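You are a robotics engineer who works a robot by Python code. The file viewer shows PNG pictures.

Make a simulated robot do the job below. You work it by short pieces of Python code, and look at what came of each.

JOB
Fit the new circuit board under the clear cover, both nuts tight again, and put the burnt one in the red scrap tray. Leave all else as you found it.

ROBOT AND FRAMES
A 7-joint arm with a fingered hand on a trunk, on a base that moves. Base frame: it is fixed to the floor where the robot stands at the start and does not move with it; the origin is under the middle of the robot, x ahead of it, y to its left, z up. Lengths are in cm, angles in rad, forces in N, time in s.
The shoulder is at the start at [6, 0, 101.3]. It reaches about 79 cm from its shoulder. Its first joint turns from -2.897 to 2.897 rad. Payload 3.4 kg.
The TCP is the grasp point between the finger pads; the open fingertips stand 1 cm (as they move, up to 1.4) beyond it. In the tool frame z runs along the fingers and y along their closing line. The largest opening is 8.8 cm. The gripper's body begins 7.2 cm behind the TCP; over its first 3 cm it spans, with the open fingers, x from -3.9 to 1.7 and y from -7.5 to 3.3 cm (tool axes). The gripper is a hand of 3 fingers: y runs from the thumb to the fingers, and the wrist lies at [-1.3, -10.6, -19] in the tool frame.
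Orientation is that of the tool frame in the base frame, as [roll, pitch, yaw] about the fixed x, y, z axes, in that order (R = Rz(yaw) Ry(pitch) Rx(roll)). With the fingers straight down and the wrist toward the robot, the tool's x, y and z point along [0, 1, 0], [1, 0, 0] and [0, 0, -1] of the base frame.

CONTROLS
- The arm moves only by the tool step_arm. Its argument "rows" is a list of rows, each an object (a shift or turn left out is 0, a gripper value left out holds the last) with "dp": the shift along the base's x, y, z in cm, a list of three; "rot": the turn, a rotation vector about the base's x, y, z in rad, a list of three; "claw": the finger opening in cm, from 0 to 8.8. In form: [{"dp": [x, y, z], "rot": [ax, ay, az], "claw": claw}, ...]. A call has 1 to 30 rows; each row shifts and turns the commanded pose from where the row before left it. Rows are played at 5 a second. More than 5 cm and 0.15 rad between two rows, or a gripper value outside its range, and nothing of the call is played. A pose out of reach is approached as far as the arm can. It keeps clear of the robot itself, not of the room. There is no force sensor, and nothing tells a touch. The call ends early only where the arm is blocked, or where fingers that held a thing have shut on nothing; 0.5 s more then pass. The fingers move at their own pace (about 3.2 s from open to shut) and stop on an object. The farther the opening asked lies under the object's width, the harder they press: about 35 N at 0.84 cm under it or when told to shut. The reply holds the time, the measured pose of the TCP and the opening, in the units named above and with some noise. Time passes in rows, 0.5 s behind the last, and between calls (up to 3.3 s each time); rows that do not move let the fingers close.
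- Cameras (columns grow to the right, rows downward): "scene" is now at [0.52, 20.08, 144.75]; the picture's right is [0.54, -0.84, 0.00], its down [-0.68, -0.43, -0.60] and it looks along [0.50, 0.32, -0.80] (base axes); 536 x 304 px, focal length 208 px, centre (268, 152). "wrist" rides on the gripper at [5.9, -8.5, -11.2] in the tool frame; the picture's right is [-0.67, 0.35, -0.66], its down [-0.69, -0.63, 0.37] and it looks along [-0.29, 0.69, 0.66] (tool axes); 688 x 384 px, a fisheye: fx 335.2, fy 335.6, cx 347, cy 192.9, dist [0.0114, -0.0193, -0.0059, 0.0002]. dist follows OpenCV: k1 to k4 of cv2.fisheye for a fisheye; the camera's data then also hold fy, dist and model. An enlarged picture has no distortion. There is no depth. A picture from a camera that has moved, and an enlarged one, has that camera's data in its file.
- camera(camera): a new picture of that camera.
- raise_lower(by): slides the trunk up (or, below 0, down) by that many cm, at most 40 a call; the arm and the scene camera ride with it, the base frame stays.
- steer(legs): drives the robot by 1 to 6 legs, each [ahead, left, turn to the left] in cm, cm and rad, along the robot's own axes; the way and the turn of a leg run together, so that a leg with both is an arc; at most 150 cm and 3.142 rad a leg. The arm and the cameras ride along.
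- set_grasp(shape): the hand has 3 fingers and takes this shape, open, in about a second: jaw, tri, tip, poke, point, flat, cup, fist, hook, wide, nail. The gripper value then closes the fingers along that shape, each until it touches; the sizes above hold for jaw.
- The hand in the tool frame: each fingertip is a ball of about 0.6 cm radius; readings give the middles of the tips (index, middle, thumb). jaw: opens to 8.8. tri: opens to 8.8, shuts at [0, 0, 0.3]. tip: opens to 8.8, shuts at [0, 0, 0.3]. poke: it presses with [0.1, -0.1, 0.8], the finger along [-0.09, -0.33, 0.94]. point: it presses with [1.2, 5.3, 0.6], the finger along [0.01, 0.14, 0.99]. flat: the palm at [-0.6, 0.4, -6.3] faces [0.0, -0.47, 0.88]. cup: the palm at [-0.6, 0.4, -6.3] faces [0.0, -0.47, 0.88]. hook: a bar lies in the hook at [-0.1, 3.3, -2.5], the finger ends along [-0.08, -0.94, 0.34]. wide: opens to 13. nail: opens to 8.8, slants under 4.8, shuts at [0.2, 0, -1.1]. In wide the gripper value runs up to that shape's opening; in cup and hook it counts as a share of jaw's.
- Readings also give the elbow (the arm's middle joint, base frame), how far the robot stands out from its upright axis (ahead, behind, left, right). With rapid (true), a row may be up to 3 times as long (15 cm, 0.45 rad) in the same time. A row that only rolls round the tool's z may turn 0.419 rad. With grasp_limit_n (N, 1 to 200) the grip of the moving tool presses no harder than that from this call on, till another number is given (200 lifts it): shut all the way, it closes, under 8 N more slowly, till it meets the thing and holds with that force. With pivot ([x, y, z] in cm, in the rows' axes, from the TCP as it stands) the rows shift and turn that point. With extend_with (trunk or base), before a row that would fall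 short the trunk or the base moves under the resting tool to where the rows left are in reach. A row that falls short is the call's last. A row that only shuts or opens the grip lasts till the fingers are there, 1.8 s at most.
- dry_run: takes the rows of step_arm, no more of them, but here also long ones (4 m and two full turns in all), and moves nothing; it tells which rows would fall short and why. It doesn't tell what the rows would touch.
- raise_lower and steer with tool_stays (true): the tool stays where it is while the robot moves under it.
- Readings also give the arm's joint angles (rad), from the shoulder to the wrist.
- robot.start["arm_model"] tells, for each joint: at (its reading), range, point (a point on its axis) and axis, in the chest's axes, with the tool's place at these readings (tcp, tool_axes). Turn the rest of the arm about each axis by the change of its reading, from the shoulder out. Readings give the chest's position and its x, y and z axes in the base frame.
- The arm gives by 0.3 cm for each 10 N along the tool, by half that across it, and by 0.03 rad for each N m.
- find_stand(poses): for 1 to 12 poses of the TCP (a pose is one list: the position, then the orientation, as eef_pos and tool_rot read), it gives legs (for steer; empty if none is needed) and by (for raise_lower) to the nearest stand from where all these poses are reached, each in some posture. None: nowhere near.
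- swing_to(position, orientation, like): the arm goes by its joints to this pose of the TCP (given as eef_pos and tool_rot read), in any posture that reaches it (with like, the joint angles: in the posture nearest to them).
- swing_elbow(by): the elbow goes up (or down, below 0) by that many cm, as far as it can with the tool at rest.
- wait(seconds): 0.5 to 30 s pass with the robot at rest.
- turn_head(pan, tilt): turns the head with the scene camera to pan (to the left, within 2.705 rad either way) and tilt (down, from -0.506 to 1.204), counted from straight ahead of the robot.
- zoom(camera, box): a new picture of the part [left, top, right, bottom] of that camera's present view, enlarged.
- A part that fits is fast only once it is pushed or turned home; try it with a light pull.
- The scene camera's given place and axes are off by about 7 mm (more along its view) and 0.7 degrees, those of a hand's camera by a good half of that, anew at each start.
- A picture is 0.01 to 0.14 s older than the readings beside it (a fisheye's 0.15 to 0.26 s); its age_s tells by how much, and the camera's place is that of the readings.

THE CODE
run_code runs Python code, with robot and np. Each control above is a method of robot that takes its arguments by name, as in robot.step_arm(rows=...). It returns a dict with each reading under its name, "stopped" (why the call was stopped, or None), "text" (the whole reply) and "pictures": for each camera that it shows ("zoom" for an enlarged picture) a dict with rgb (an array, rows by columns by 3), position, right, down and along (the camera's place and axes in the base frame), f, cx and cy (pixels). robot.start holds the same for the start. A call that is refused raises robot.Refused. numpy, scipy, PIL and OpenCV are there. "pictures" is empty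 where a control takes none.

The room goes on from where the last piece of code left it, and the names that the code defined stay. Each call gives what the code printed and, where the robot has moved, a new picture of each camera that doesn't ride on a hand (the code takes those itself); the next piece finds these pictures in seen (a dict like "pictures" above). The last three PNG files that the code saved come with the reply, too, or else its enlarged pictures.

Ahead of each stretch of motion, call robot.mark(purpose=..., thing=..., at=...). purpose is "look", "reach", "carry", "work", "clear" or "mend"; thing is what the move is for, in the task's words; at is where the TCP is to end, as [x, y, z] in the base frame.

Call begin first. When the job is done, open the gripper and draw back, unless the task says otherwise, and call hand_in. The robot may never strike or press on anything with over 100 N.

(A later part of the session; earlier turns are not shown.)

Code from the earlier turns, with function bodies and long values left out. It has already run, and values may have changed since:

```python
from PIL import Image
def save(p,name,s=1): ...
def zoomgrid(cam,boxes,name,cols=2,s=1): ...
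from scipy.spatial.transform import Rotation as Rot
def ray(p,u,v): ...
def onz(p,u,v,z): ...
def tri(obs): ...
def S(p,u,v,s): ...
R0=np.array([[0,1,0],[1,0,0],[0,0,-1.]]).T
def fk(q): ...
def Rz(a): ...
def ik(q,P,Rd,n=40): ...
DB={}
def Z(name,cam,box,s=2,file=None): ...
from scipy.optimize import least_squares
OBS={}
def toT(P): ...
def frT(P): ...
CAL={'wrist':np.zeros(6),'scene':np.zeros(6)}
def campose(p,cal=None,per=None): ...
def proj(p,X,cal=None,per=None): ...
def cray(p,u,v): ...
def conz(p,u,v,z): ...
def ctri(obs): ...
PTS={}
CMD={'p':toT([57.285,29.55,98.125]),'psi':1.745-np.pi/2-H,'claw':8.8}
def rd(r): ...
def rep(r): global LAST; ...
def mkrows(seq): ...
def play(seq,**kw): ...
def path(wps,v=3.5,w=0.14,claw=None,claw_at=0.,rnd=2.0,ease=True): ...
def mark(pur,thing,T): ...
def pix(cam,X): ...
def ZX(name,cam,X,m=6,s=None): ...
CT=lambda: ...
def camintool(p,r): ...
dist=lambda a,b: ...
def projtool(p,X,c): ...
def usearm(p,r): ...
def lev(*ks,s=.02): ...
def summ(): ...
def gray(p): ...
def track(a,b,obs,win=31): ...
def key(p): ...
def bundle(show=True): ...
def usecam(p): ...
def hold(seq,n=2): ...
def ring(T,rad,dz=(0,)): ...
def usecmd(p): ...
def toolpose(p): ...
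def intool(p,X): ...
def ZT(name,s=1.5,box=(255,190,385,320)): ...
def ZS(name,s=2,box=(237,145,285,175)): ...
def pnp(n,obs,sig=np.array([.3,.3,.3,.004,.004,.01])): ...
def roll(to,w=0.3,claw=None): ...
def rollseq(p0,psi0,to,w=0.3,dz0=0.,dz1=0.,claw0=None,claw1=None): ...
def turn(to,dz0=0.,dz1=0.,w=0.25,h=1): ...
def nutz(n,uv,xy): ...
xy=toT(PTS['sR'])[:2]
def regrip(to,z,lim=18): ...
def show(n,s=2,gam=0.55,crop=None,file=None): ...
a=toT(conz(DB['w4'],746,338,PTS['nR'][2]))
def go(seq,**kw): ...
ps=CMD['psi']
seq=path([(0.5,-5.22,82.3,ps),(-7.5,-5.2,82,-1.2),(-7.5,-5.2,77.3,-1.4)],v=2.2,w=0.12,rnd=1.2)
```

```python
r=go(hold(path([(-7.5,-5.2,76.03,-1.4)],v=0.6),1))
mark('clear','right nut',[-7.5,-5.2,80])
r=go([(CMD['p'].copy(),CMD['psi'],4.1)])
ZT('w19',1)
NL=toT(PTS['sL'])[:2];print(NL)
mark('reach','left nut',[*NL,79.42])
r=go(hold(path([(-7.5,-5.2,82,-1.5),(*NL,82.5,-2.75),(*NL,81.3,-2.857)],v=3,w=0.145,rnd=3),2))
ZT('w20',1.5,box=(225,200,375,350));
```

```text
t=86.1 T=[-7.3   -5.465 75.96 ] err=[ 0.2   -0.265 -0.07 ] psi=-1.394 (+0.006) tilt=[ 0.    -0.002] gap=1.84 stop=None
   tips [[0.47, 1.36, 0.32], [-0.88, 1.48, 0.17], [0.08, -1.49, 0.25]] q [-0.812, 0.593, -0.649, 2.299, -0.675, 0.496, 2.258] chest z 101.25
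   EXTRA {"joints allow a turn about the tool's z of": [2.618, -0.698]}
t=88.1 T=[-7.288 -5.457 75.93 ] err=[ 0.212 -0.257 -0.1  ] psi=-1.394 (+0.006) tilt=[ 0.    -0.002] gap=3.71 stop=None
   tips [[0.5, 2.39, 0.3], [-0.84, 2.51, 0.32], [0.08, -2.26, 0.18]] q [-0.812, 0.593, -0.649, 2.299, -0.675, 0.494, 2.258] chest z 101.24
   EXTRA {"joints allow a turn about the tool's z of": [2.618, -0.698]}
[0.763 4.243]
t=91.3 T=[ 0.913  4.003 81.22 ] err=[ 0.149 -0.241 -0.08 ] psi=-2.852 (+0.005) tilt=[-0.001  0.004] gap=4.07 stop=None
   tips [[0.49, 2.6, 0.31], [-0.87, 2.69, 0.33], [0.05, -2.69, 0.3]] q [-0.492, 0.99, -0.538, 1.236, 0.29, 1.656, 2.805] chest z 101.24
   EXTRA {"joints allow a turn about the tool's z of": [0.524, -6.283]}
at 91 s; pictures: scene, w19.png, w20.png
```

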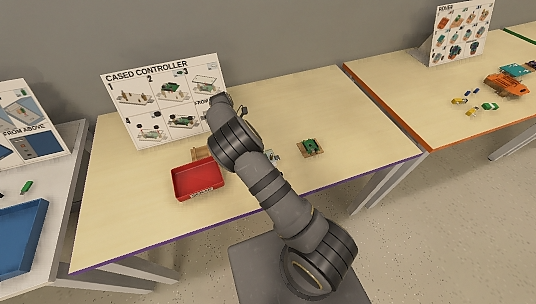

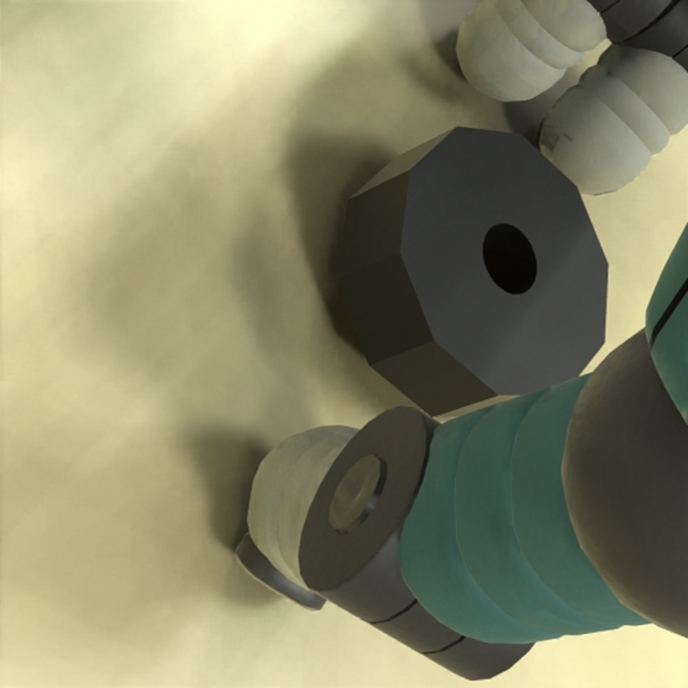

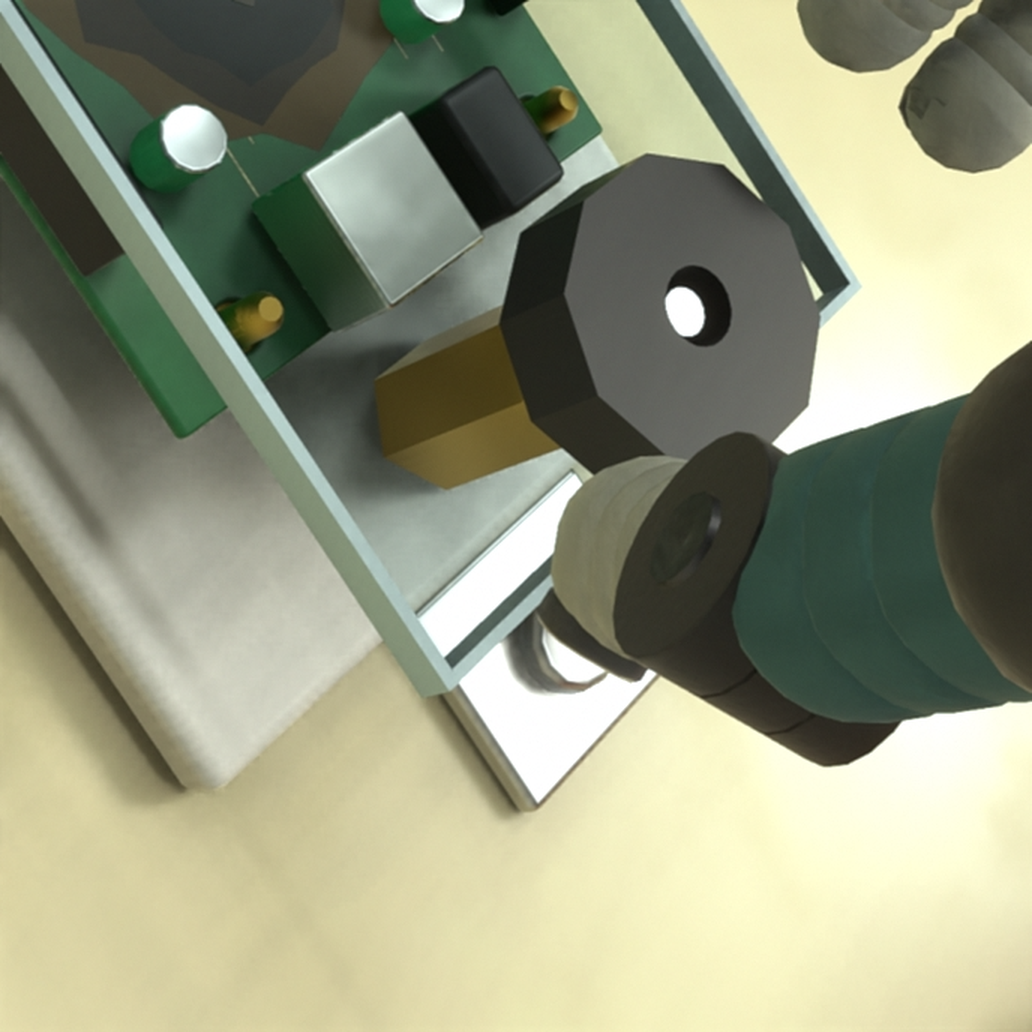

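```python
ob20=dict(nL=(699,305),sL=(685,311),cFL=(860,285),cBL=(449,688),pBL=(270,307),pFL=(568,100),cap1=(193,138),bBL=(186,436),bFL=(602,131),eLB=(536,808))
pnp('w20',ob20)
d=toT(PTS['nL'])-toT(toolpose(DB['w20'])[0]);print(d)
assert np.linalg.norm(d[:2])<0.25
NL=NL+0.5*d[:2]
r=go(path([(*NL,79.42,-2.857)],v=1.0)+[(np.array([*NL,79.42]),-2.857,1.3)],grasp_limit_n=20)
mark('work','left nut',[*NL,79.55])
turn(-2.857+0.6,w=0.15,h=0)
turn(5.7,dz0=0.05,dz1=0.08,w=0.3)
ZT('w21',1);
```

```text
w20 res {'nL': 0.7, 'sL': 2.0, 'cFL': 1.7, 'cBL': 4.2, 'pBL': 3.5, 'pFL': 0.5, 'cap1': 0.4, 'bBL': 3.3, 'bFL': 2.1, 'eLB': 1.1} 
  true TCP [ 0.86   4.213 81.187] minus cmd [ 0.096 -0.03  -0.113] psi -2.8562 tilt [-0.007  0.004]
[-0.104  0.039 -1.559]
t=93.7 T=[ 0.905  3.902 79.35 ] err=[ 0.194 -0.36  -0.07 ] psi=-2.852 (+0.005) tilt=[-0.     0.002] gap=1.7 stop=None
   tips [[0.46, 1.55, 0.35], [-0.88, 1.36, 0.31], [-0.03, -1.58, 0.23]] q [-0.487, 1.028, -0.527, 1.232, 0.3, 1.623, 2.808] chest z 101.25
   EXTRA {"joints allow a turn about the tool's z of": [0.524, -6.283]}
t=95.1 T=[ 0.91   3.932 79.35 ] err=[ 0.199 -0.331 -0.07 ] psi=-2.256 (+0.001) tilt=[-0.002 -0.001] gap=1.75 stop=None
   tips [[0.46, 1.55, 0.35], [-1.04, 1.34, 0.13], [-0.03, -1.58, 0.23]] q [-0.641, 0.929, -0.522, 1.424, 0.017, 1.393, 2.443] chest z 101.24
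   EXTRA {"joints allow a turn about the tool's z of": [1.222, -6.283]}
t=101.4 T=[ 0.885  4.251 79.36 ] err=[ 0.174 -0.012 -0.19 ] psi=5.707 (+0.007) tilt=[ 0.003 -0.006] gap=1.75 stop=None
   tips [[0.42, 1.36, 0.31], [-0.9, 1.34, 0.21], [-0.03, -1.58, 0.23]] q [-1.258, 0.749, -1.045, 2.218, -2.58, -0.14, -2.63] chest z 101.3
   EXTRA {"joints allow a turn about the tool's z of": [6.109, -0.349]}
at 101 s; pictures: scene, w21.png
```

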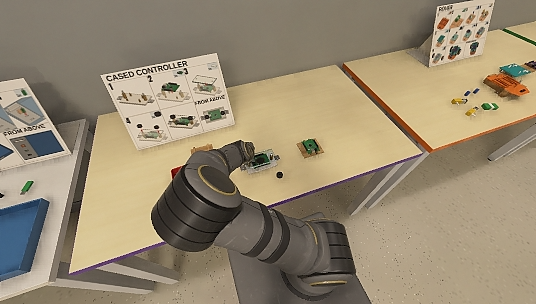

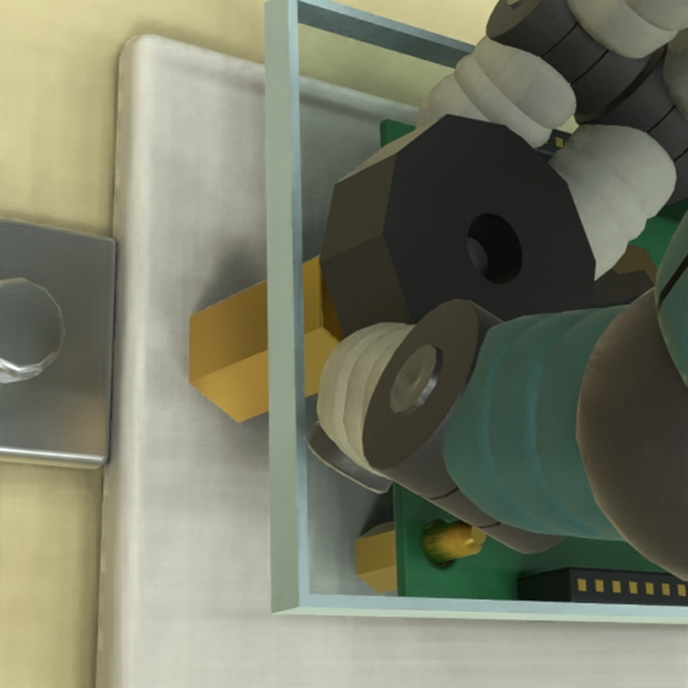

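```python
mark('work','left nut',[*NL,80.2])
regrip(5.7-14*np.pi/5,79.68)
turn(5.7,dz0=0.05,dz1=0.08,w=0.31,h=0)
regrip(5.7-14*np.pi/5,79.84,lim=15)
turn(5.7,dz0=0.1,dz1=0.25,w=0.31,h=0)
robot.wait(seconds=0.5)
ZT('w22',1.5);
```

```text
t=109.8 T=[ 0.91   4.105 79.56 ] err=[ 0.199 -0.158 -0.12 ] psi=-3.094 (+0.003) tilt=[-0.001 -0.   ] gap=1.96 stop=None
   tips [[0.49, 1.54, 0.3], [-1.03, 1.43, 0.23], [-0.05, -1.56, 0.16]] q [-0.408, 1.028, -0.489, 1.204, 0.384, 1.662, 2.99] chest z 101.26
   EXTRA {"joints allow a turn about the tool's z of": [0.349, -6.283]}
Traceback (most recent call last):
  File "code41", line 4, in <module>
    turn(5.7,dz0=0.05,dz1=0.08,w=0.31,h=0)
    ~~~~^^^^^^^^^^^^^^^^^^^^^^^^^^^^^^^^^^
  File "code32", line 18, in turn
    t=robot.dry_run(rows=mkrows(seq))['text'];assert t.startswith('every'),t
      ~~~~~~~~~~~~~^^^^^^^^^^^^^^^^^^
Refused: the rows must be a list of 1 to 30 entries
at 110 s; pictures: scene
```

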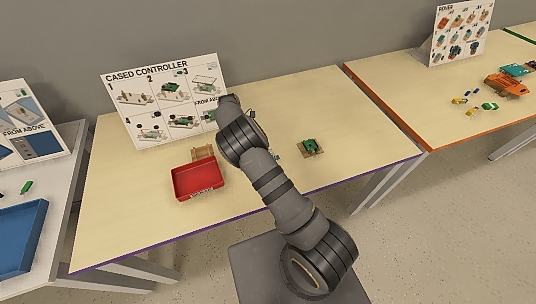

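```python
turn(5.7,dz0=0.05,dz1=0.08,w=0.32,h=0)
regrip(5.7-14*np.pi/5,79.84,lim=15)
turn(5.7,dz0=0.1,dz1=0.25,w=0.33,h=1)
ZT('w22',1.5);
```

```text
t=116.4 T=[ 0.743  4.134 79.68 ] err=[ 0.031 -0.129 -0.13 ] psi=5.705 (+0.005) tilt=[ 0.003 -0.01 ] gap=1.79 stop=None
   tips [[0.49, 1.54, 0.3], [-0.9, 1.28, 0.26], [0.12, -1.56, 0.19]] q [-1.292, 0.759, -1.082, 2.222, -2.527, -0.162, -2.679] chest z 101.13
   EXTRA {"joints allow a turn about the tool's z of": [6.109, -0.349]}
t=124.6 T=[ 0.855  4.023 79.66 ] err=[ 0.144 -0.24  -0.18 ] psi=-3.099 (-0.002) tilt=[-0.002 -0.001] gap=2.04 stop=None
   tips [[0.49, 1.54, 0.3], [-0.93, 1.31, 0.22], [-0.2, -1.58, 0.24]] q [-0.426, 1.033, -0.52, 1.201, 0.407, 1.674, 2.983] chest z 101.17
   EXTRA {"joints allow a turn about the tool's z of": [0.349, -6.283]}
t=131.2 T=[ 0.688  4.113 79.99 ] err=[-0.023 -0.15  -0.2  ] psi=5.699 (-0.001) tilt=[ 0.003 -0.006] gap=1.72 stop=None
   tips [[0.62, 1.39, 0.29], [-0.92, 1.32, 0.28], [0.0, -1.55, 0.21]] q [-1.288, 0.749, -1.084, 2.218, -2.56, -0.171, -2.648] chest z 101.22
   EXTRA {"joints allow a turn about the tool's z of": [6.109, -0.349]}
at 131 s; pictures: scene, w22.png
```

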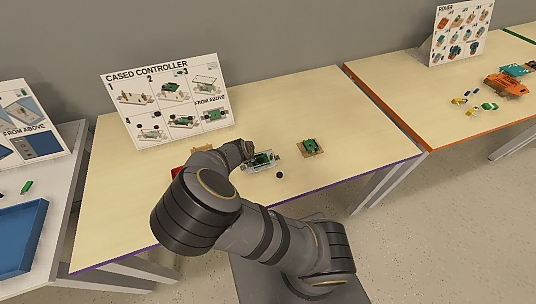

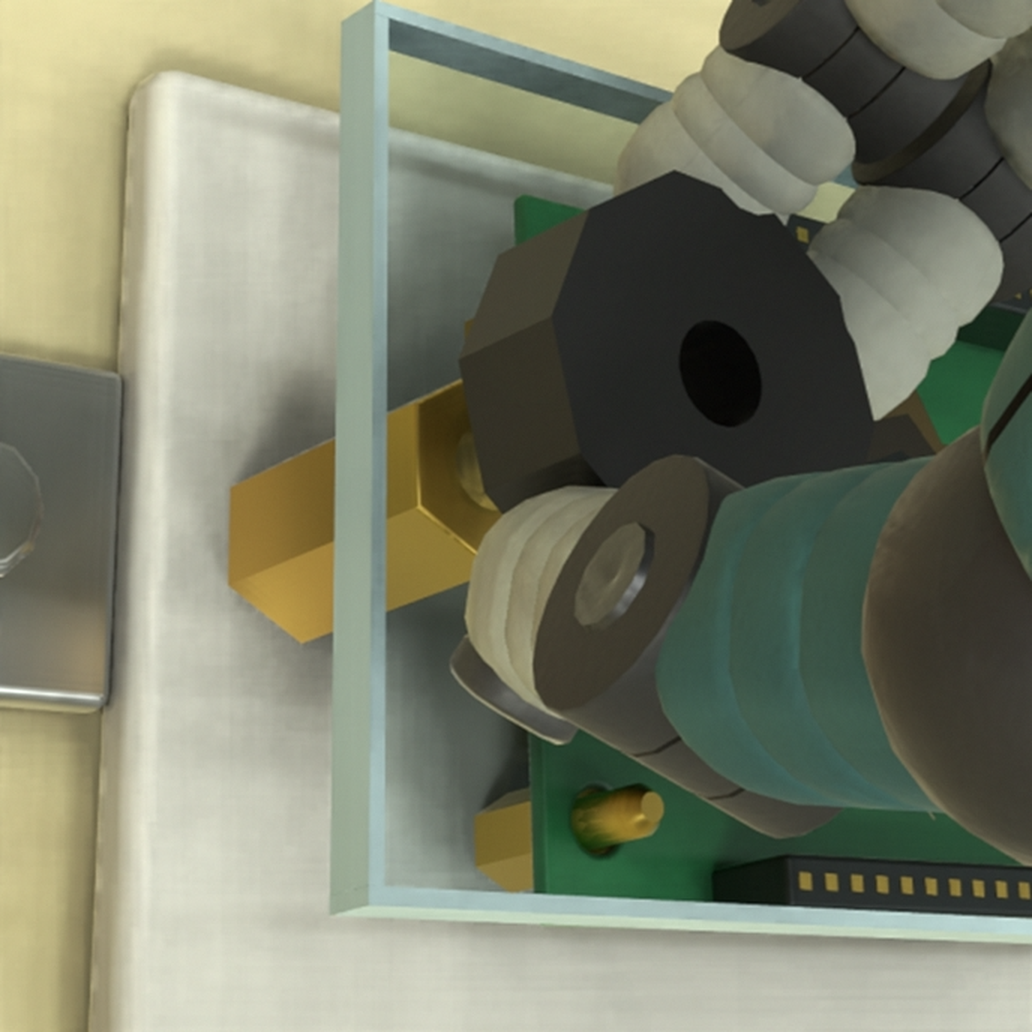

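```python
pnp('w22',dict(pFL=(652,805),bBL=(521,196),cBL=(378,1),cFL=(370,906)));print(nutz('w22',(721,373),toT(PTS['sL'])[:2]))
z=ZS('s22',2.5,box=(240,146,300,180))
```

```text
w22 res {'pFL': 5.7, 'bBL': 6.6, 'cBL': 5.4, 'cFL': 4.2} 
  true TCP [ 0.712  4.154 79.965] minus cmd [ 0.    -0.109 -0.225] psi -0.5731 tilt [ 0.002 -0.007]
[ 0.708  4.217 80.223]
at 131 s; pictures: s22.png
```

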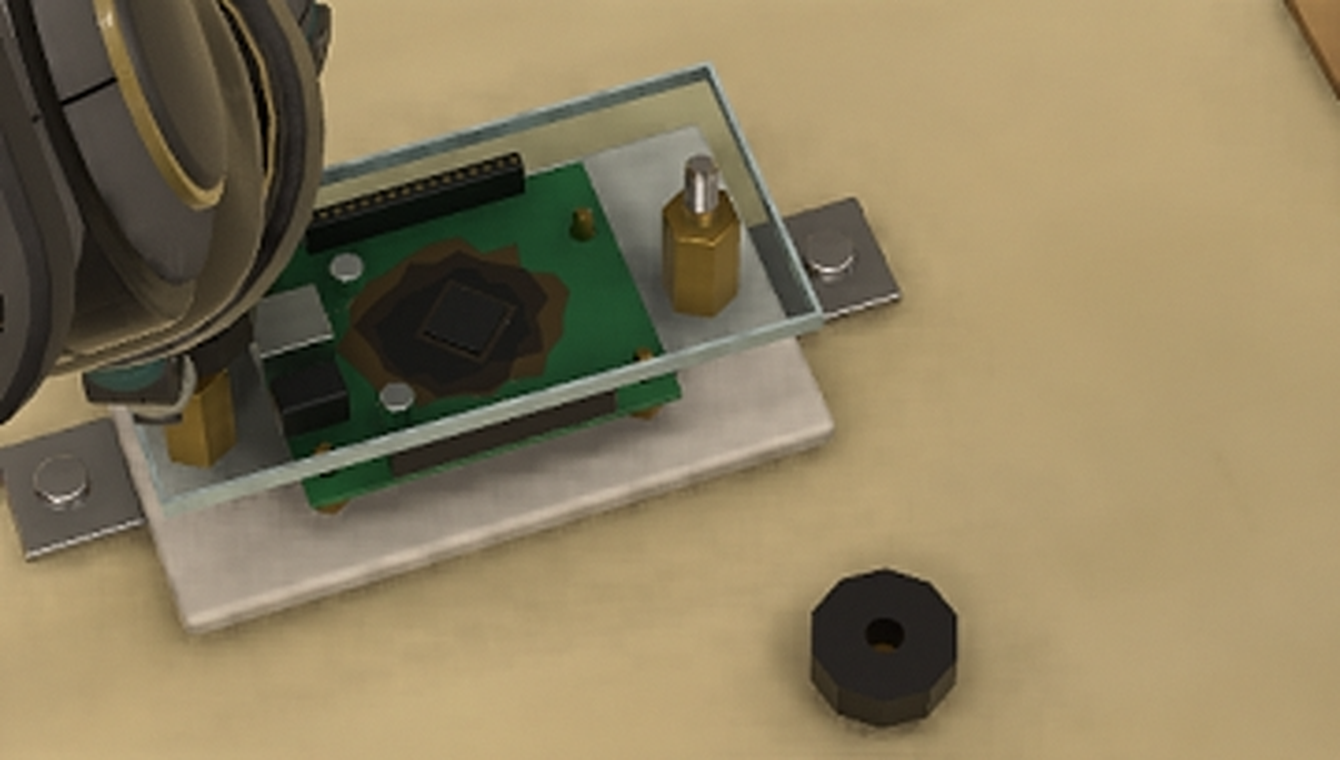

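```python
mark('carry','left nut',[-8,4.3,76.2])
r=go(path([(0.74,4.3,81.0,5.7)],v=0.35))
assert rd(r)[0][2]>80.65 and r['finger_gap']>1.5
seq=path([(0.74,4.3,82.3,5.6),(-8,4.3,82.0,3.2),(-8,4.3,77.2,2.2)],v=2.2,w=0.148,rnd=1.2);print(len(seq))
r=go(hold(seq,1))
ZT('w23',1);
for n,(u,v,z) in dict(railLb=(724,153,76.5),railRb=(896,107,76.5),BL=(681,184,75.5),BR=(954,113,75.5)).items():print(n,toT(conz(DB['s1r'],u,v,z)))
for n,a,b in [('railLb',(724,153),(594,177)),('railRb',(896,107),(868,251)),('BL',(681,184),(516,195)),('BR',(954,113),(949,310)),('trayBR',(990,262),(775,468))]:
    X,e=ctri([('s1r',)+a,('s0r',)+b]);print(n,toT(X),e)
print('FR',toT(conz(DB['s0r'],786,580,75.5)))
for uv in [(436,440),(990,262),(1092,592),(505,802)]:print(toT(conz(DB['s1r'],*uv,79)))
```

```text
t=132.4 T=[ 0.935  4.07  80.93 ] err=[ 0.195 -0.23  -0.07 ] psi=5.699 (-0.001) tilt=[ 0.001 -0.003] gap=1.73 stop=None
   tips [[0.54, 1.5, 0.34], [-0.92, 1.32, 0.28], [0.0, -1.55, 0.21]] q [-1.321, 0.74, -1.126, 2.217, -2.573, -0.199, -2.644] chest z 101.22
   EXTRA {"joints allow a turn about the tool's z of": [6.283, -0.349]}
26
t=137.9 T=[-7.973  4.215 76.95 ] err=[ 0.027 -0.085 -0.25 ] psi=2.199 (-0.001) tilt=[-0.    -0.001] gap=1.74 stop=None
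   tips [[0.54, 1.5, 0.34], [-0.92, 1.32, 0.28], [0.0, -1.55, 0.21]] q [-0.812, 1.129, -1.112, 1.895, -1.866, -1.676, 0.052] chest z 101.26
   EXTRA {"joints allow a turn about the tool's z of": [1.571, -3.491]}
railLb [16.948 23.04  76.5  ]
railRb [16.883 17.397 76.5  ]
BL [17.031 24.719 75.5  ]
BR [16.823 15.69  75.5  ]
railLb [16.792 22.996 76.708] [0.025, 0.025]
railRb [16.715 17.382 76.69 ] [0.001, 0.001]
BL [16.798 24.648 75.81 ] [0.036, 0.036]
BR [16.381 15.647 76.051] [0.036, 0.036]
trayBR [ 7.338 15.61  79.391] [0.074, 0.074]
FR [ 8.936 15.952 75.5  ]
[ 6.965 32.141 79.   ]
[ 7.566 15.668 79.   ]
[-4.698 15.352 79.   ]
[-5.362 31.44  79.   ]
at 138 s; pictures: scene, w23.png
```

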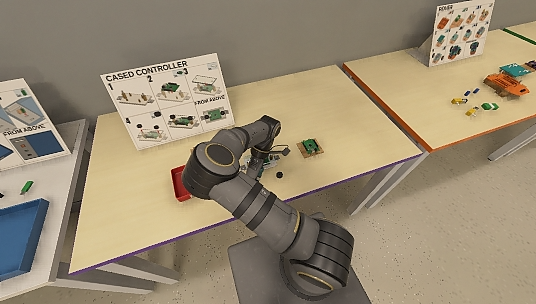

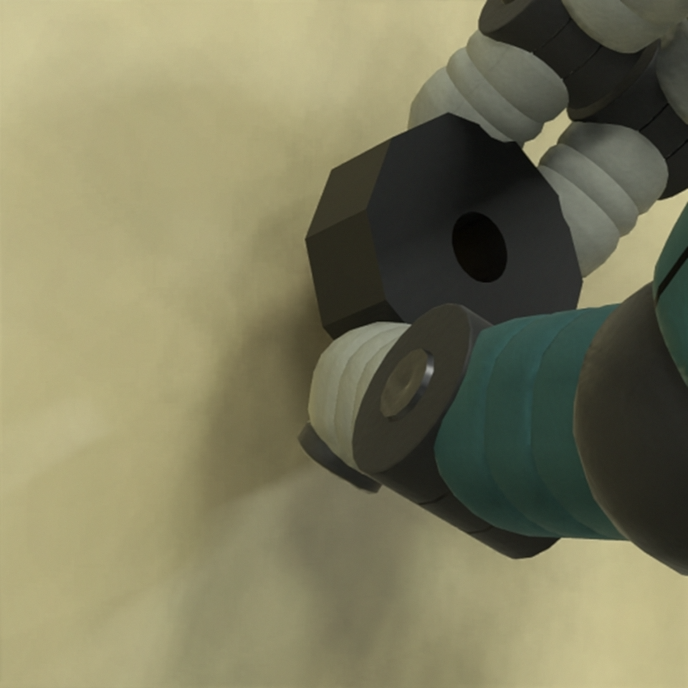

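```python
r=go(path([(-8,4.3,76.3,2.2)],v=0.5))
mark('clear','left nut',[-8,4.3,81])
r=go([(CMD['p'].copy(),CMD['psi'],3.9)])
ZT('w24',1)
CC=(toT(PTS['sL'])+toT(PTS['sR']))[:2]/2;dd=toT(PTS['sL'])-toT(PTS['sR']);YAW=-np.arctan2(dd[0],dd[1]);print(CC,YAW)
mark('reach','clear cover',[*CC,78.4])
seq=path([(-8,4.3,82.5,2.1),(*CC,83.2,0.15),(*CC,81.2,YAW)],v=3,w=0.148,rnd=3,claw=7.6,claw_at=0.15);print(len(seq))
r=go(hold(seq,2))
ZT('w25',2,box=(170,130,400,384));
```

```text
t=139.1 T=[-7.892  4.161 76.16 ] err=[ 0.108 -0.139 -0.14 ] psi=2.201 (+0.001) tilt=[-0.002 -0.002] gap=1.74 stop=None
   tips [[0.54, 1.5, 0.34], [-0.92, 1.32, 0.28], [0.0, -1.55, 0.21]] q [-0.803, 1.145, -1.093, 1.888, -1.854, -1.66, 0.047] chest z 101.26
   EXTRA {"joints allow a turn about the tool's z of": [1.571, -3.665]}
t=140.4 T=[-7.9    4.172 76.17 ] err=[ 0.1   -0.128 -0.13 ] psi=2.201 (+0.001) tilt=[-0.002 -0.002] gap=3.64 stop=None
   tips [[0.63, 2.51, 0.37], [-0.94, 2.51, 0.24], [0.01, -2.64, 0.28]] q [-0.803, 1.145, -1.093, 1.888, -1.854, -1.662, 0.047] chest z 101.26
   EXTRA {"joints allow a turn about the tool's z of": [1.571, -3.665]}
[ 0.667 -0.458] -0.020419675412886515
18
t=144.6 T=[ 0.877 -0.559 81.05 ] err=[ 0.209 -0.101 -0.15 ] psi=-0.020 (+0.001) tilt=[-0.004 -0.002] gap=7.64 stop=None
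   tips [[0.53, 4.41, 0.32], [-0.92, 4.36, 0.29], [0.08, -4.52, 0.23]] q [-1.194, 1.014, -1.36, 2.318, -1.134, -0.806, 1.719] chest z 101.22
   EXTRA {"joints allow a turn about the tool's z of": [0.349, -5.934]}
at 145 s; pictures: scene, w24.png, w25.png
```

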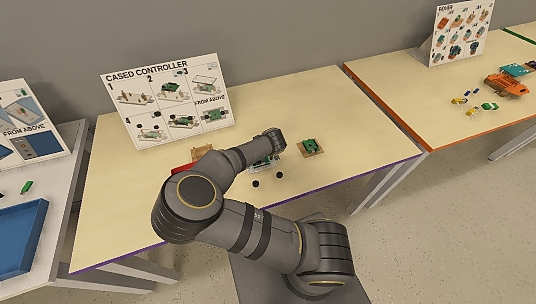

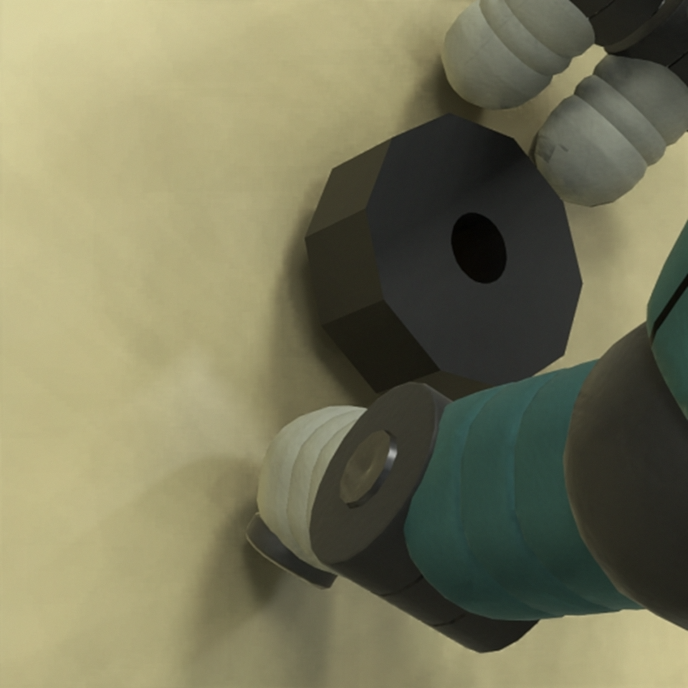

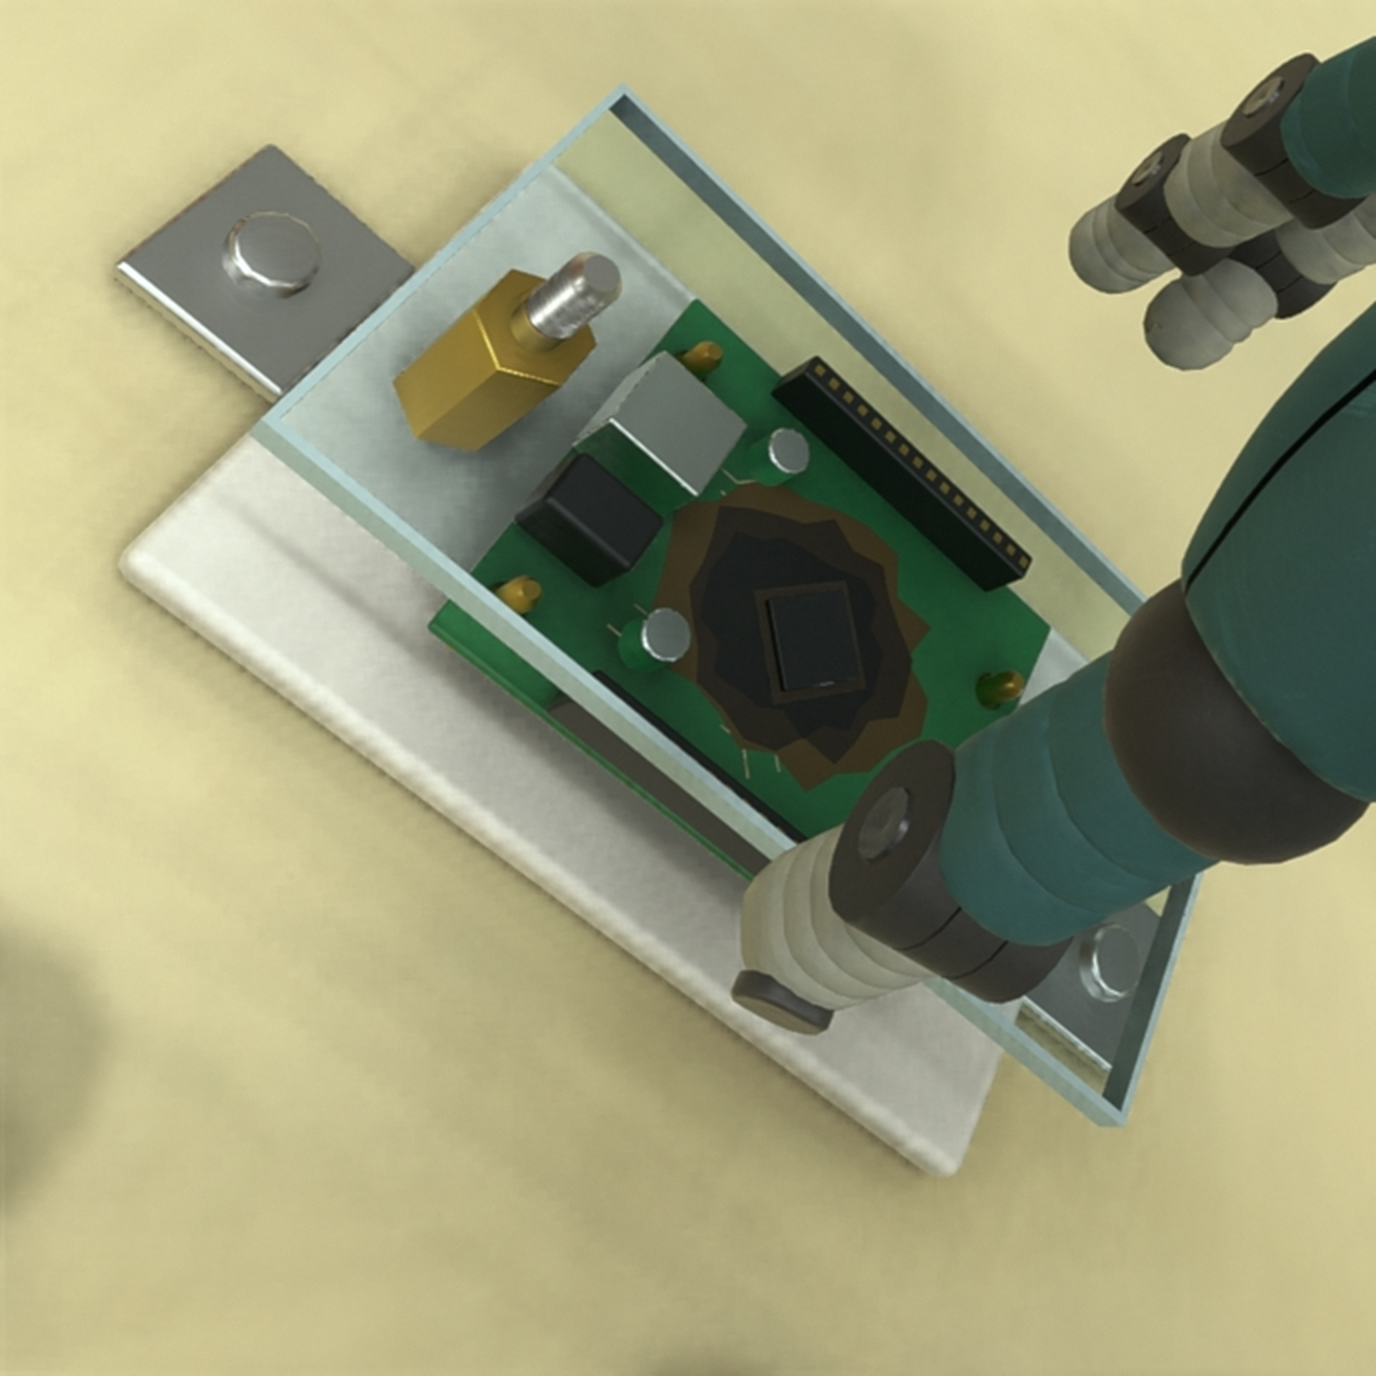

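```python
OBS['w20']=ob20
OBS['w25']=dict(sL=(601,273),eLF=(116,265),eLB=(271,143),pBL=(713,352),pFL=(532,590),pBR=(1016,684),cap1=(789,451),cap2=(666,635),chip=(815,640),bBL=(695,299),bFL=(430,624),bBR=(1051,628))
bundle(True)
t,R=toolpose(DB['w25']);print('TCP',toT(t),toT(t)-CMD['p'])
for k,uv in dict(cBL=(625,84),cFL=(267,418),cFR=(1125,1125)).items():print(k,toT(conz(DB['w25'],*uv,PTS[k][2])),toT(PTS[k]))
```

```text
cost 84.9 wrist [-0.237  0.624 -0.15 ] [ 3.738  1.067 -1.85 ] sd [0.046 0.051 0.083] [2.604 2.073 2.464]
scene [ 0.312 -0.133  0.379] [-0.9   -0.247  9.418]
wrist [ 47.88  33.89 109.32   0.  ] [-0.043  0.021  0.014] [-0.413 -1.503 -0.236]
scene [ 16.51  48.4  144.76   0.  ] [ 0.006 -0.005 -0.008] [-1.823  1.249 -0.929]
scene [  0.52  20.08 144.75   0.  ] [ 0.024 -0.184  0.026] [ 1.286  0.331 -0.322]
wrist [ 59.83  43.77 104.12   1.  ] [-0.107 -0.078  0.238] [ 4.817 -0.657 14.293]
wrist [71.56 43.12 99.19  1.  ] [-0.253  0.103  0.104] [ 5.575 -1.906 23.09 ]
wrist [71.55 43.14 99.19  0.  ] [-0.065 -0.029 -0.031] [-0.361 -0.129 -0.171]
wrist [73.73 36.82 93.18  0.  ] [0.051 0.077 0.088] [0.405 1.302 2.623]
wrist [72.28 46.08 92.48  0.  ] [ 0.034 -0.045 -0.061] [-0.373  0.812 -0.604]
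wrist [53.47 47.53 92.42  0.  ] [ 0.03  -0.012 -0.045] [-1.051 -1.035 -1.375]
NBL [ -3.063 -19.728  76.575]
NBR [  3.721 -19.811  76.58 ]
NFR [  3.613 -25.168  76.588]
Ncap1 [ -1.096 -20.903  77.157]
Ncap2 [ -1.148 -23.822  77.12 ]
Nchip [  0.577 -22.44   76.708]
NhBL [ -2.6   -20.59   76.579]
NhBR [  3.18  -21.276  76.596]
NhFR [  3.132 -24.462  76.596]
bBL [ 3.327  2.887 76.723]
bBR [ 3.235 -3.876 76.728]
bFL [-1.987  2.969 76.733]
bFR [-2.096 -3.792 76.748]
cBL [ 3.606  5.395 78.391]
cBR [ 3.409 -6.402 78.382]
cFL [-2.183  5.477 78.411]
cFR [-2.381 -6.297 78.408]
cap1 [ 2.142  0.927 77.3  ]
cap2 [-0.759  0.963 77.316]
chip [ 0.61  -0.747 76.908]
eLB [ 1.9    7.684 75.356]
eLF [-0.42   7.717 75.351]
eRB [ 1.646 -8.62  75.346]
eRF [-0.663 -8.583 75.377]
nL [ 0.689  4.244 79.691]
nR [ 0.534 -5.149 79.687]
pBL [ 2.445  2.421 77.341]
pBR [ 1.766 -3.372 77.334]
pFL [-1.338  2.481 77.339]
pFR [-1.422 -3.317 77.333]
sL [ 0.694  4.241 79.508]
sR [ 0.539 -5.144 79.505]
[('w1c', 1.4, {'pFL': 3.2}), ('s1c', 1.1, {}), ('s0c', 1.3, {}), ('w2c', 1.2, {}), ('w3c', 0.8, {}), ('w3n', 0.6, {}), ('s0n', 0.7, {}), ('w3e', 1.1, {}), ('w3m', 0.5, {}), ('w4', 1.1, {}), ('w20', 0.8, {}), ('w25', 1.1, {})]
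TCP [ 0.701 -0.494 81.17 ] [ 0.034 -0.036 -0.03 ]
cBL [ 3.698  5.353 78.391] [ 3.606  5.395 78.391]
cFL [-2.095  5.511 78.411] [-2.183  5.477 78.411]
cFR [-2.414 -6.282 78.408] [-2.381 -6.297 78.408]
at 145 s; pictures: none, as the robot has not moved
```

```python
GC=np.array([0.63,-0.40,78.44]);GCpsi=-0.026
r=go(hold(path([(*GC,GCpsi)],v=1.1)+[(GC,GCpsi,4.6)],2),grasp_limit_n=14)
BOXC=(185,115,425,384)
ZT('w26',2,box=BOXC);
```

```text
t=147.5 T=[ 0.785 -0.563 78.29 ] err=[ 0.155 -0.163 -0.15 ] psi=-0.029 (-0.003) tilt=[-0.002 -0.002] gap=5.37 stop=None
   tips [[0.49, 3.22, 0.35], [-0.96, 3.23, 0.34], [0.05, -3.3, 0.32]] q [-1.147, 1.068, -1.262, 2.309, -1.004, -0.798, 1.653] chest z 101.22
   EXTRA {"joints allow a turn about the tool's z of": [0.524, -5.934]}
at 148 s; pictures: scene, w26.png
```

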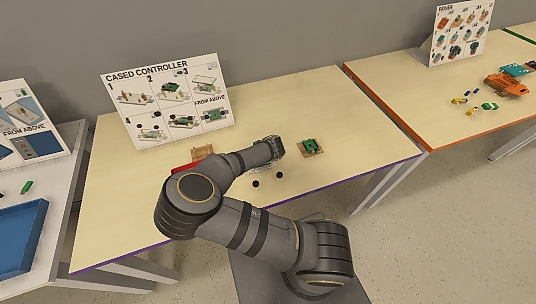

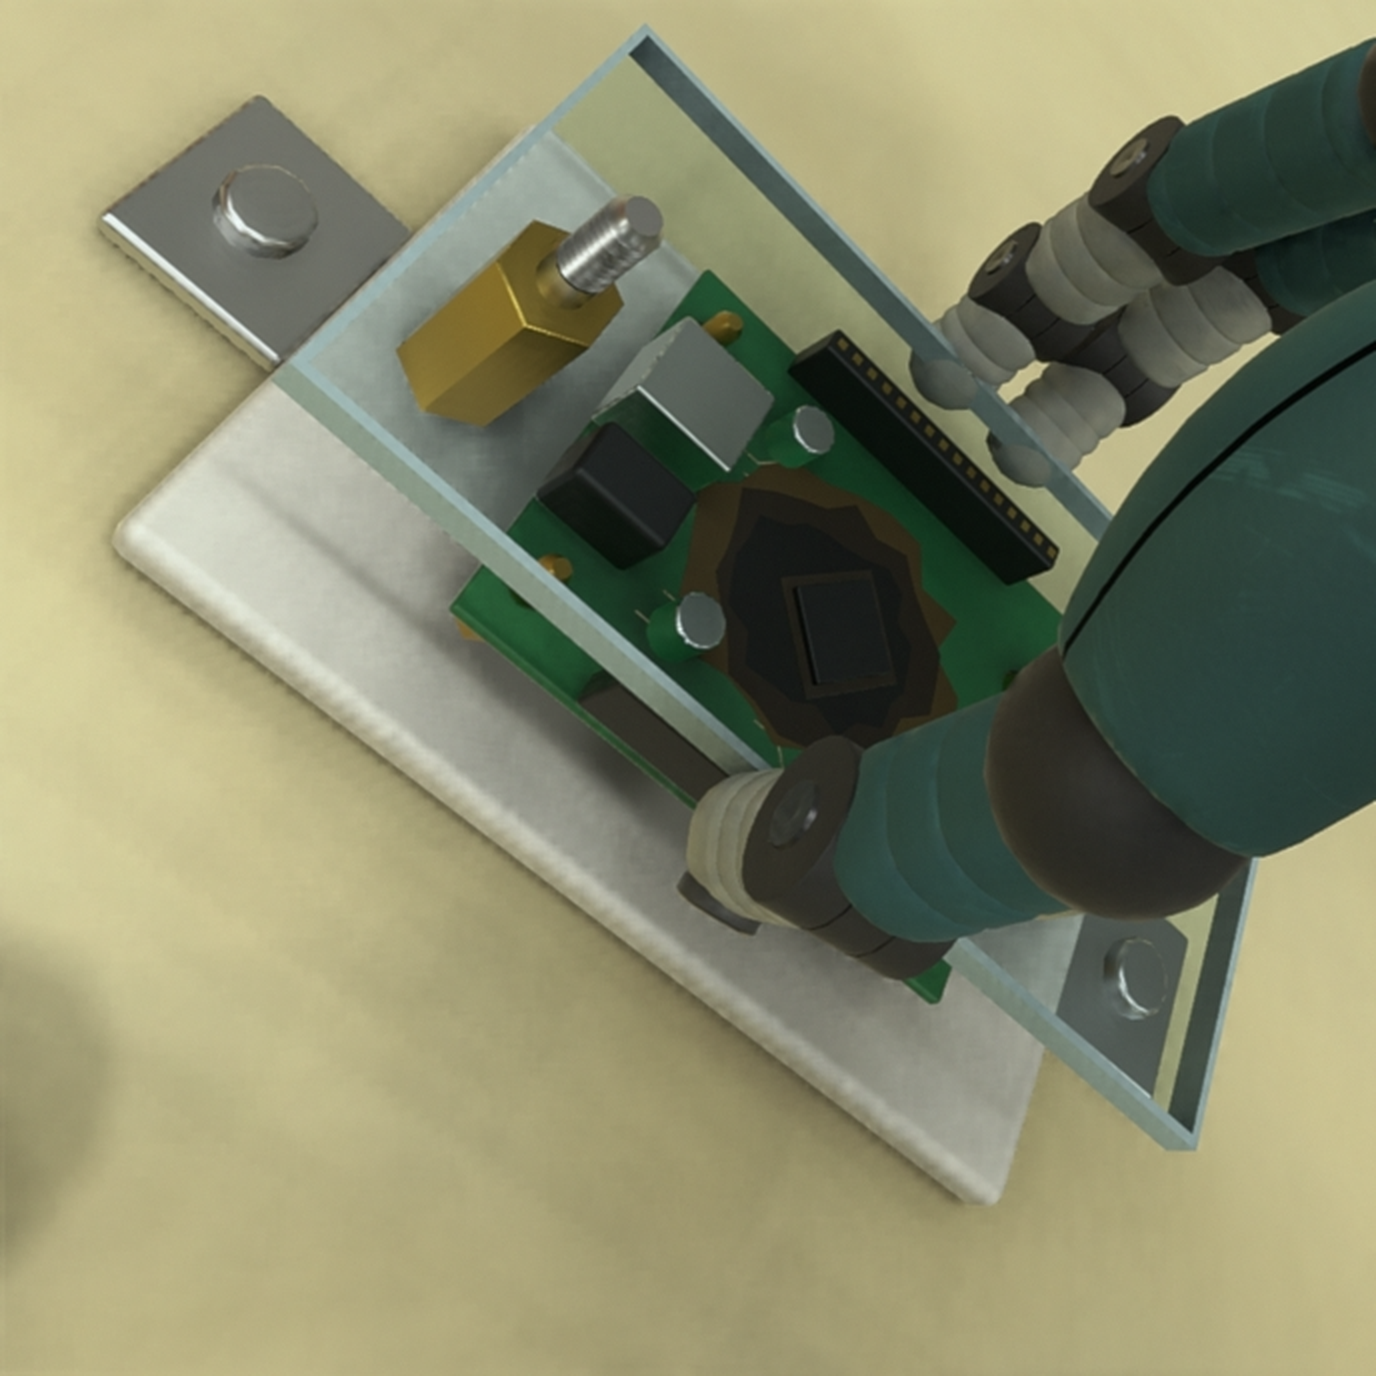

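```python
pnp('w26',dict(sL=(643,217),eLF=(101,218),eLB=(260,94),pBL=(734,321),pFL=(563,567),cap1=(813,430),cap2=(701,621),chip=(845,632),bBL=(708,269),bFL=(452,606)))
for k,uv in dict(cBL=(647,23),cFL=(290,361),cFR=(1197,1149)).items():print(k,toT(conz(DB['w26'],*uv,PTS[k][2])),intool(DB['w26'],conz(DB['w26'],*uv,PTS[k][2])))
mark('carry','clear cover',[12.9,20.2,77.2])
r=go(hold(path([(GC[0],GC[1],80.6,GCpsi)],v=0.45),2))
ZT('w27',2,box=BOXC);
```

```text
w26 res {'sL': 1.3, 'eLF': 1.6, 'eLB': 1.3, 'pBL': 2.0, 'pFL': 3.6, 'cap1': 1.4, 'cap2': 0.8, 'chip': 2.1, 'bBL': 1.0, 'bFL': 1.7} 
  true TCP [ 0.64  -0.418 78.313] minus cmd [ 0.01  -0.018 -0.127] psi -0.0286 tilt [-0.004 -0.002]
cBL [ 3.805  5.363 78.391] [ 5.869  2.998 -0.103]
cFL [-2.067  5.534 78.411] [ 5.872 -2.877 -0.102]
cFR [-2.417 -6.256 78.408] [-5.922 -2.889 -0.07 ]
t=149.6 T=[ 0.756 -0.498 80.53 ] err=[ 0.126 -0.098 -0.07 ] psi=-0.029 (-0.003) tilt=[-0.002 -0.002] gap=4.68 stop=None
   tips [[0.49, 2.98, 0.27], [-0.84, 2.75, 0.28], [0.14, -3.08, 0.31]] q [-1.187, 1.023, -1.335, 2.318, -1.105, -0.794, 1.71] chest z 101.24
   EXTRA {"joints allow a turn about the tool's z of": [0.349, -5.934]}
at 150 s; pictures: scene, w27.png
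```

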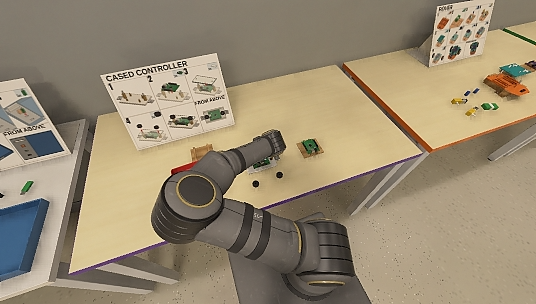

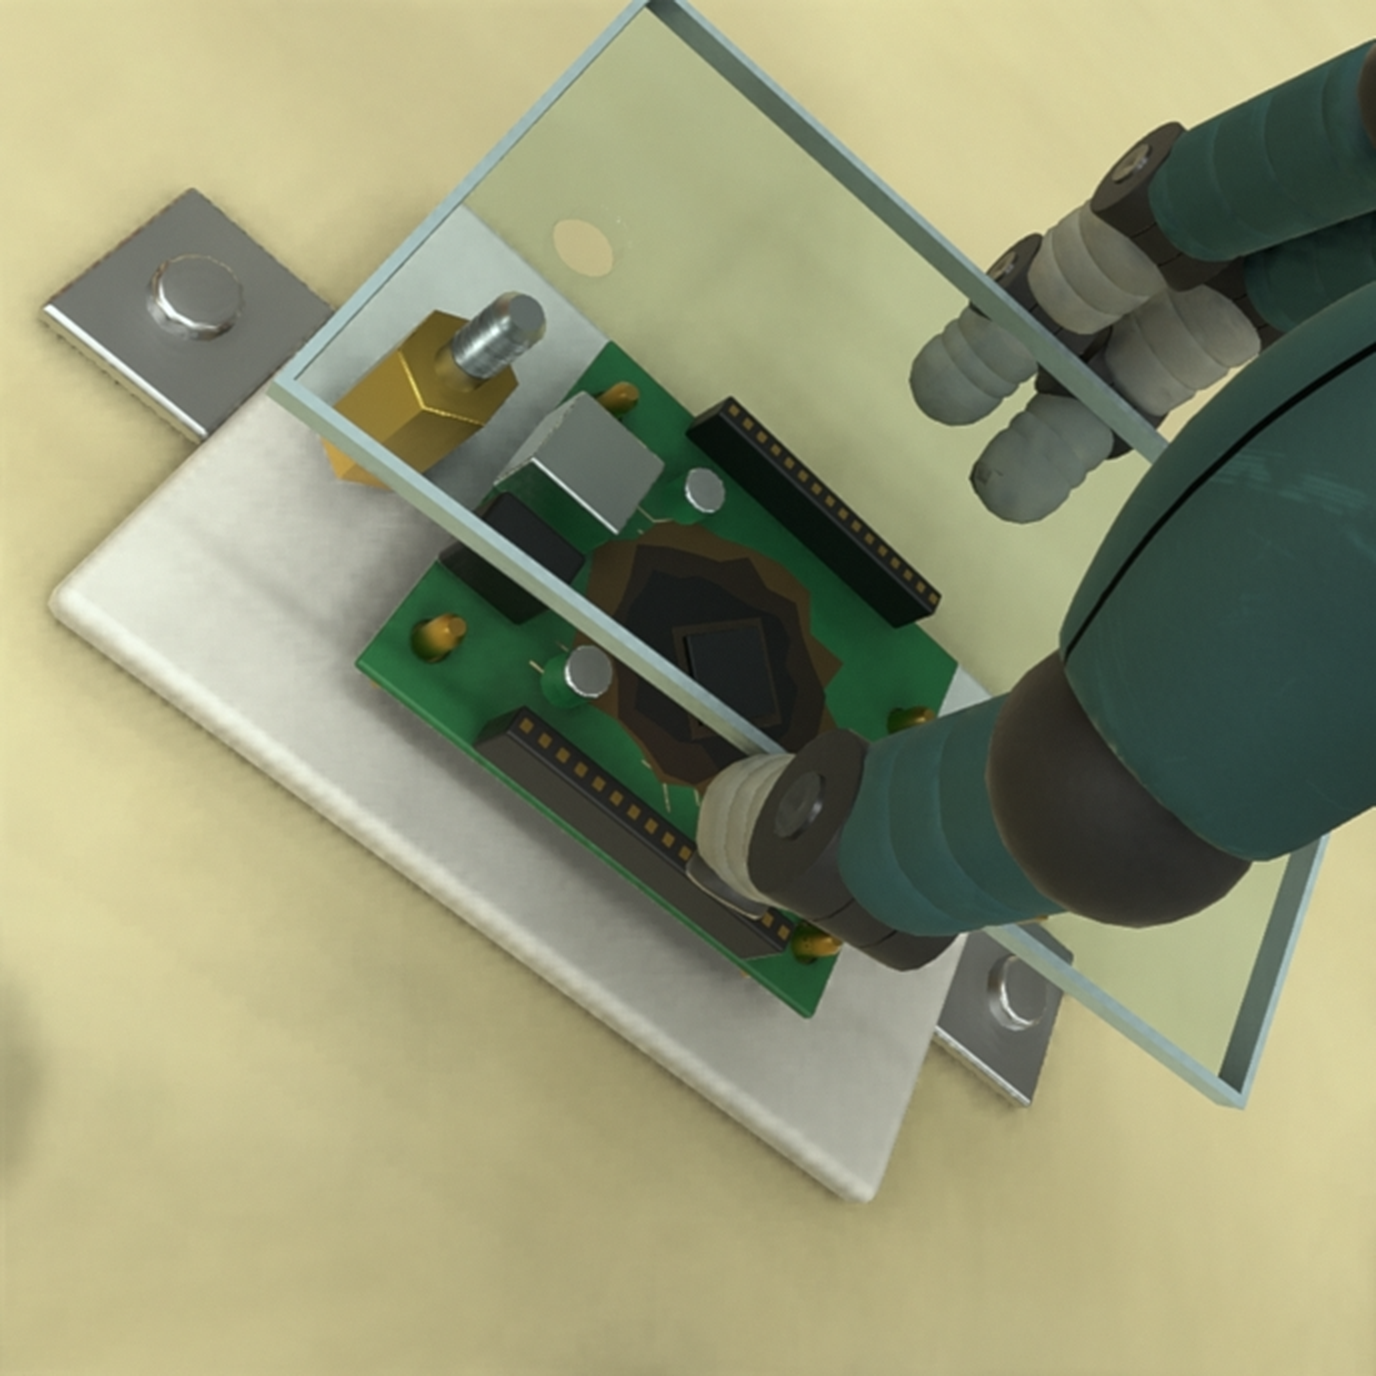

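```python
def objpose(n,model,obs,x0=None,sig=None):
    """pose of a model in the tool frame; model axes: x = tool y (ahead), y = tool x (left), z up"""
    p=DB[n];ks=list(obs);M=np.array([model[k] for k in ks],float);U=np.array([obs[k] for k in ks],float)
    f=lambda x,M=M:(Rot.from_rotvec(x[3:]).apply(M)+x[:3])@R0
    x0=np.zeros(6) if x0 is None else np.array(x0,float);sig=np.array([3,3,3,.5,.5,.5]) if sig is None else np.array(sig)
    s=least_squares(lambda x:np.r_[(projtool(p,f(x),CAL['wrist'])[0]-U).ravel()/1.5,(x-x0)/sig],x0,x_scale='jac')
    print(n,'pose (ahead,left,up)',s.x[:3],'rot',s.x[3:],'sd',np.sqrt(np.diag(np.linalg.inv(s.jac.T@s.jac))),'res',np.round(np.linalg.norm(projtool(p,f(s.x),CAL['wrist'])[0]-U,axis=1),1));return s.x
COV=dict(cBL=(2.9,5.897,0),cFL=(-2.9,5.897,0),cFR=(-2.9,-5.897,0),cBR=(2.9,-5.897,0),hL=(0,4.693,-.37),hR=(0,-4.693,-.37))
objpose('w26',COV,dict(cBL=(647,23),cFL=(290,361),cFR=(1197,1149)))
objpose('w27',COV,dict(cFL=(287,380),cFR=(1247,1105),hL=(583,247),cBL=(662,-22)))
ZT('w27b',1.5,box=(270,150,440,340));
```

```text
w26 pose (ahead,left,up) [ 0.014 -0.027  0.123] rot [ 0.003 -0.011 -0.001] sd [0.023 0.009 0.022 0.007 0.008 0.003] res [0. 0. 0.]
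w27 pose (ahead,left,up) [0.205 0.067 0.715] rot [-0.056 -0.172  0.045] sd [0.027 0.008 0.022 0.011 0.015 0.004] res [2.7 0.8 5.6 1.9]
at 150 s; pictures: w27b.png
```

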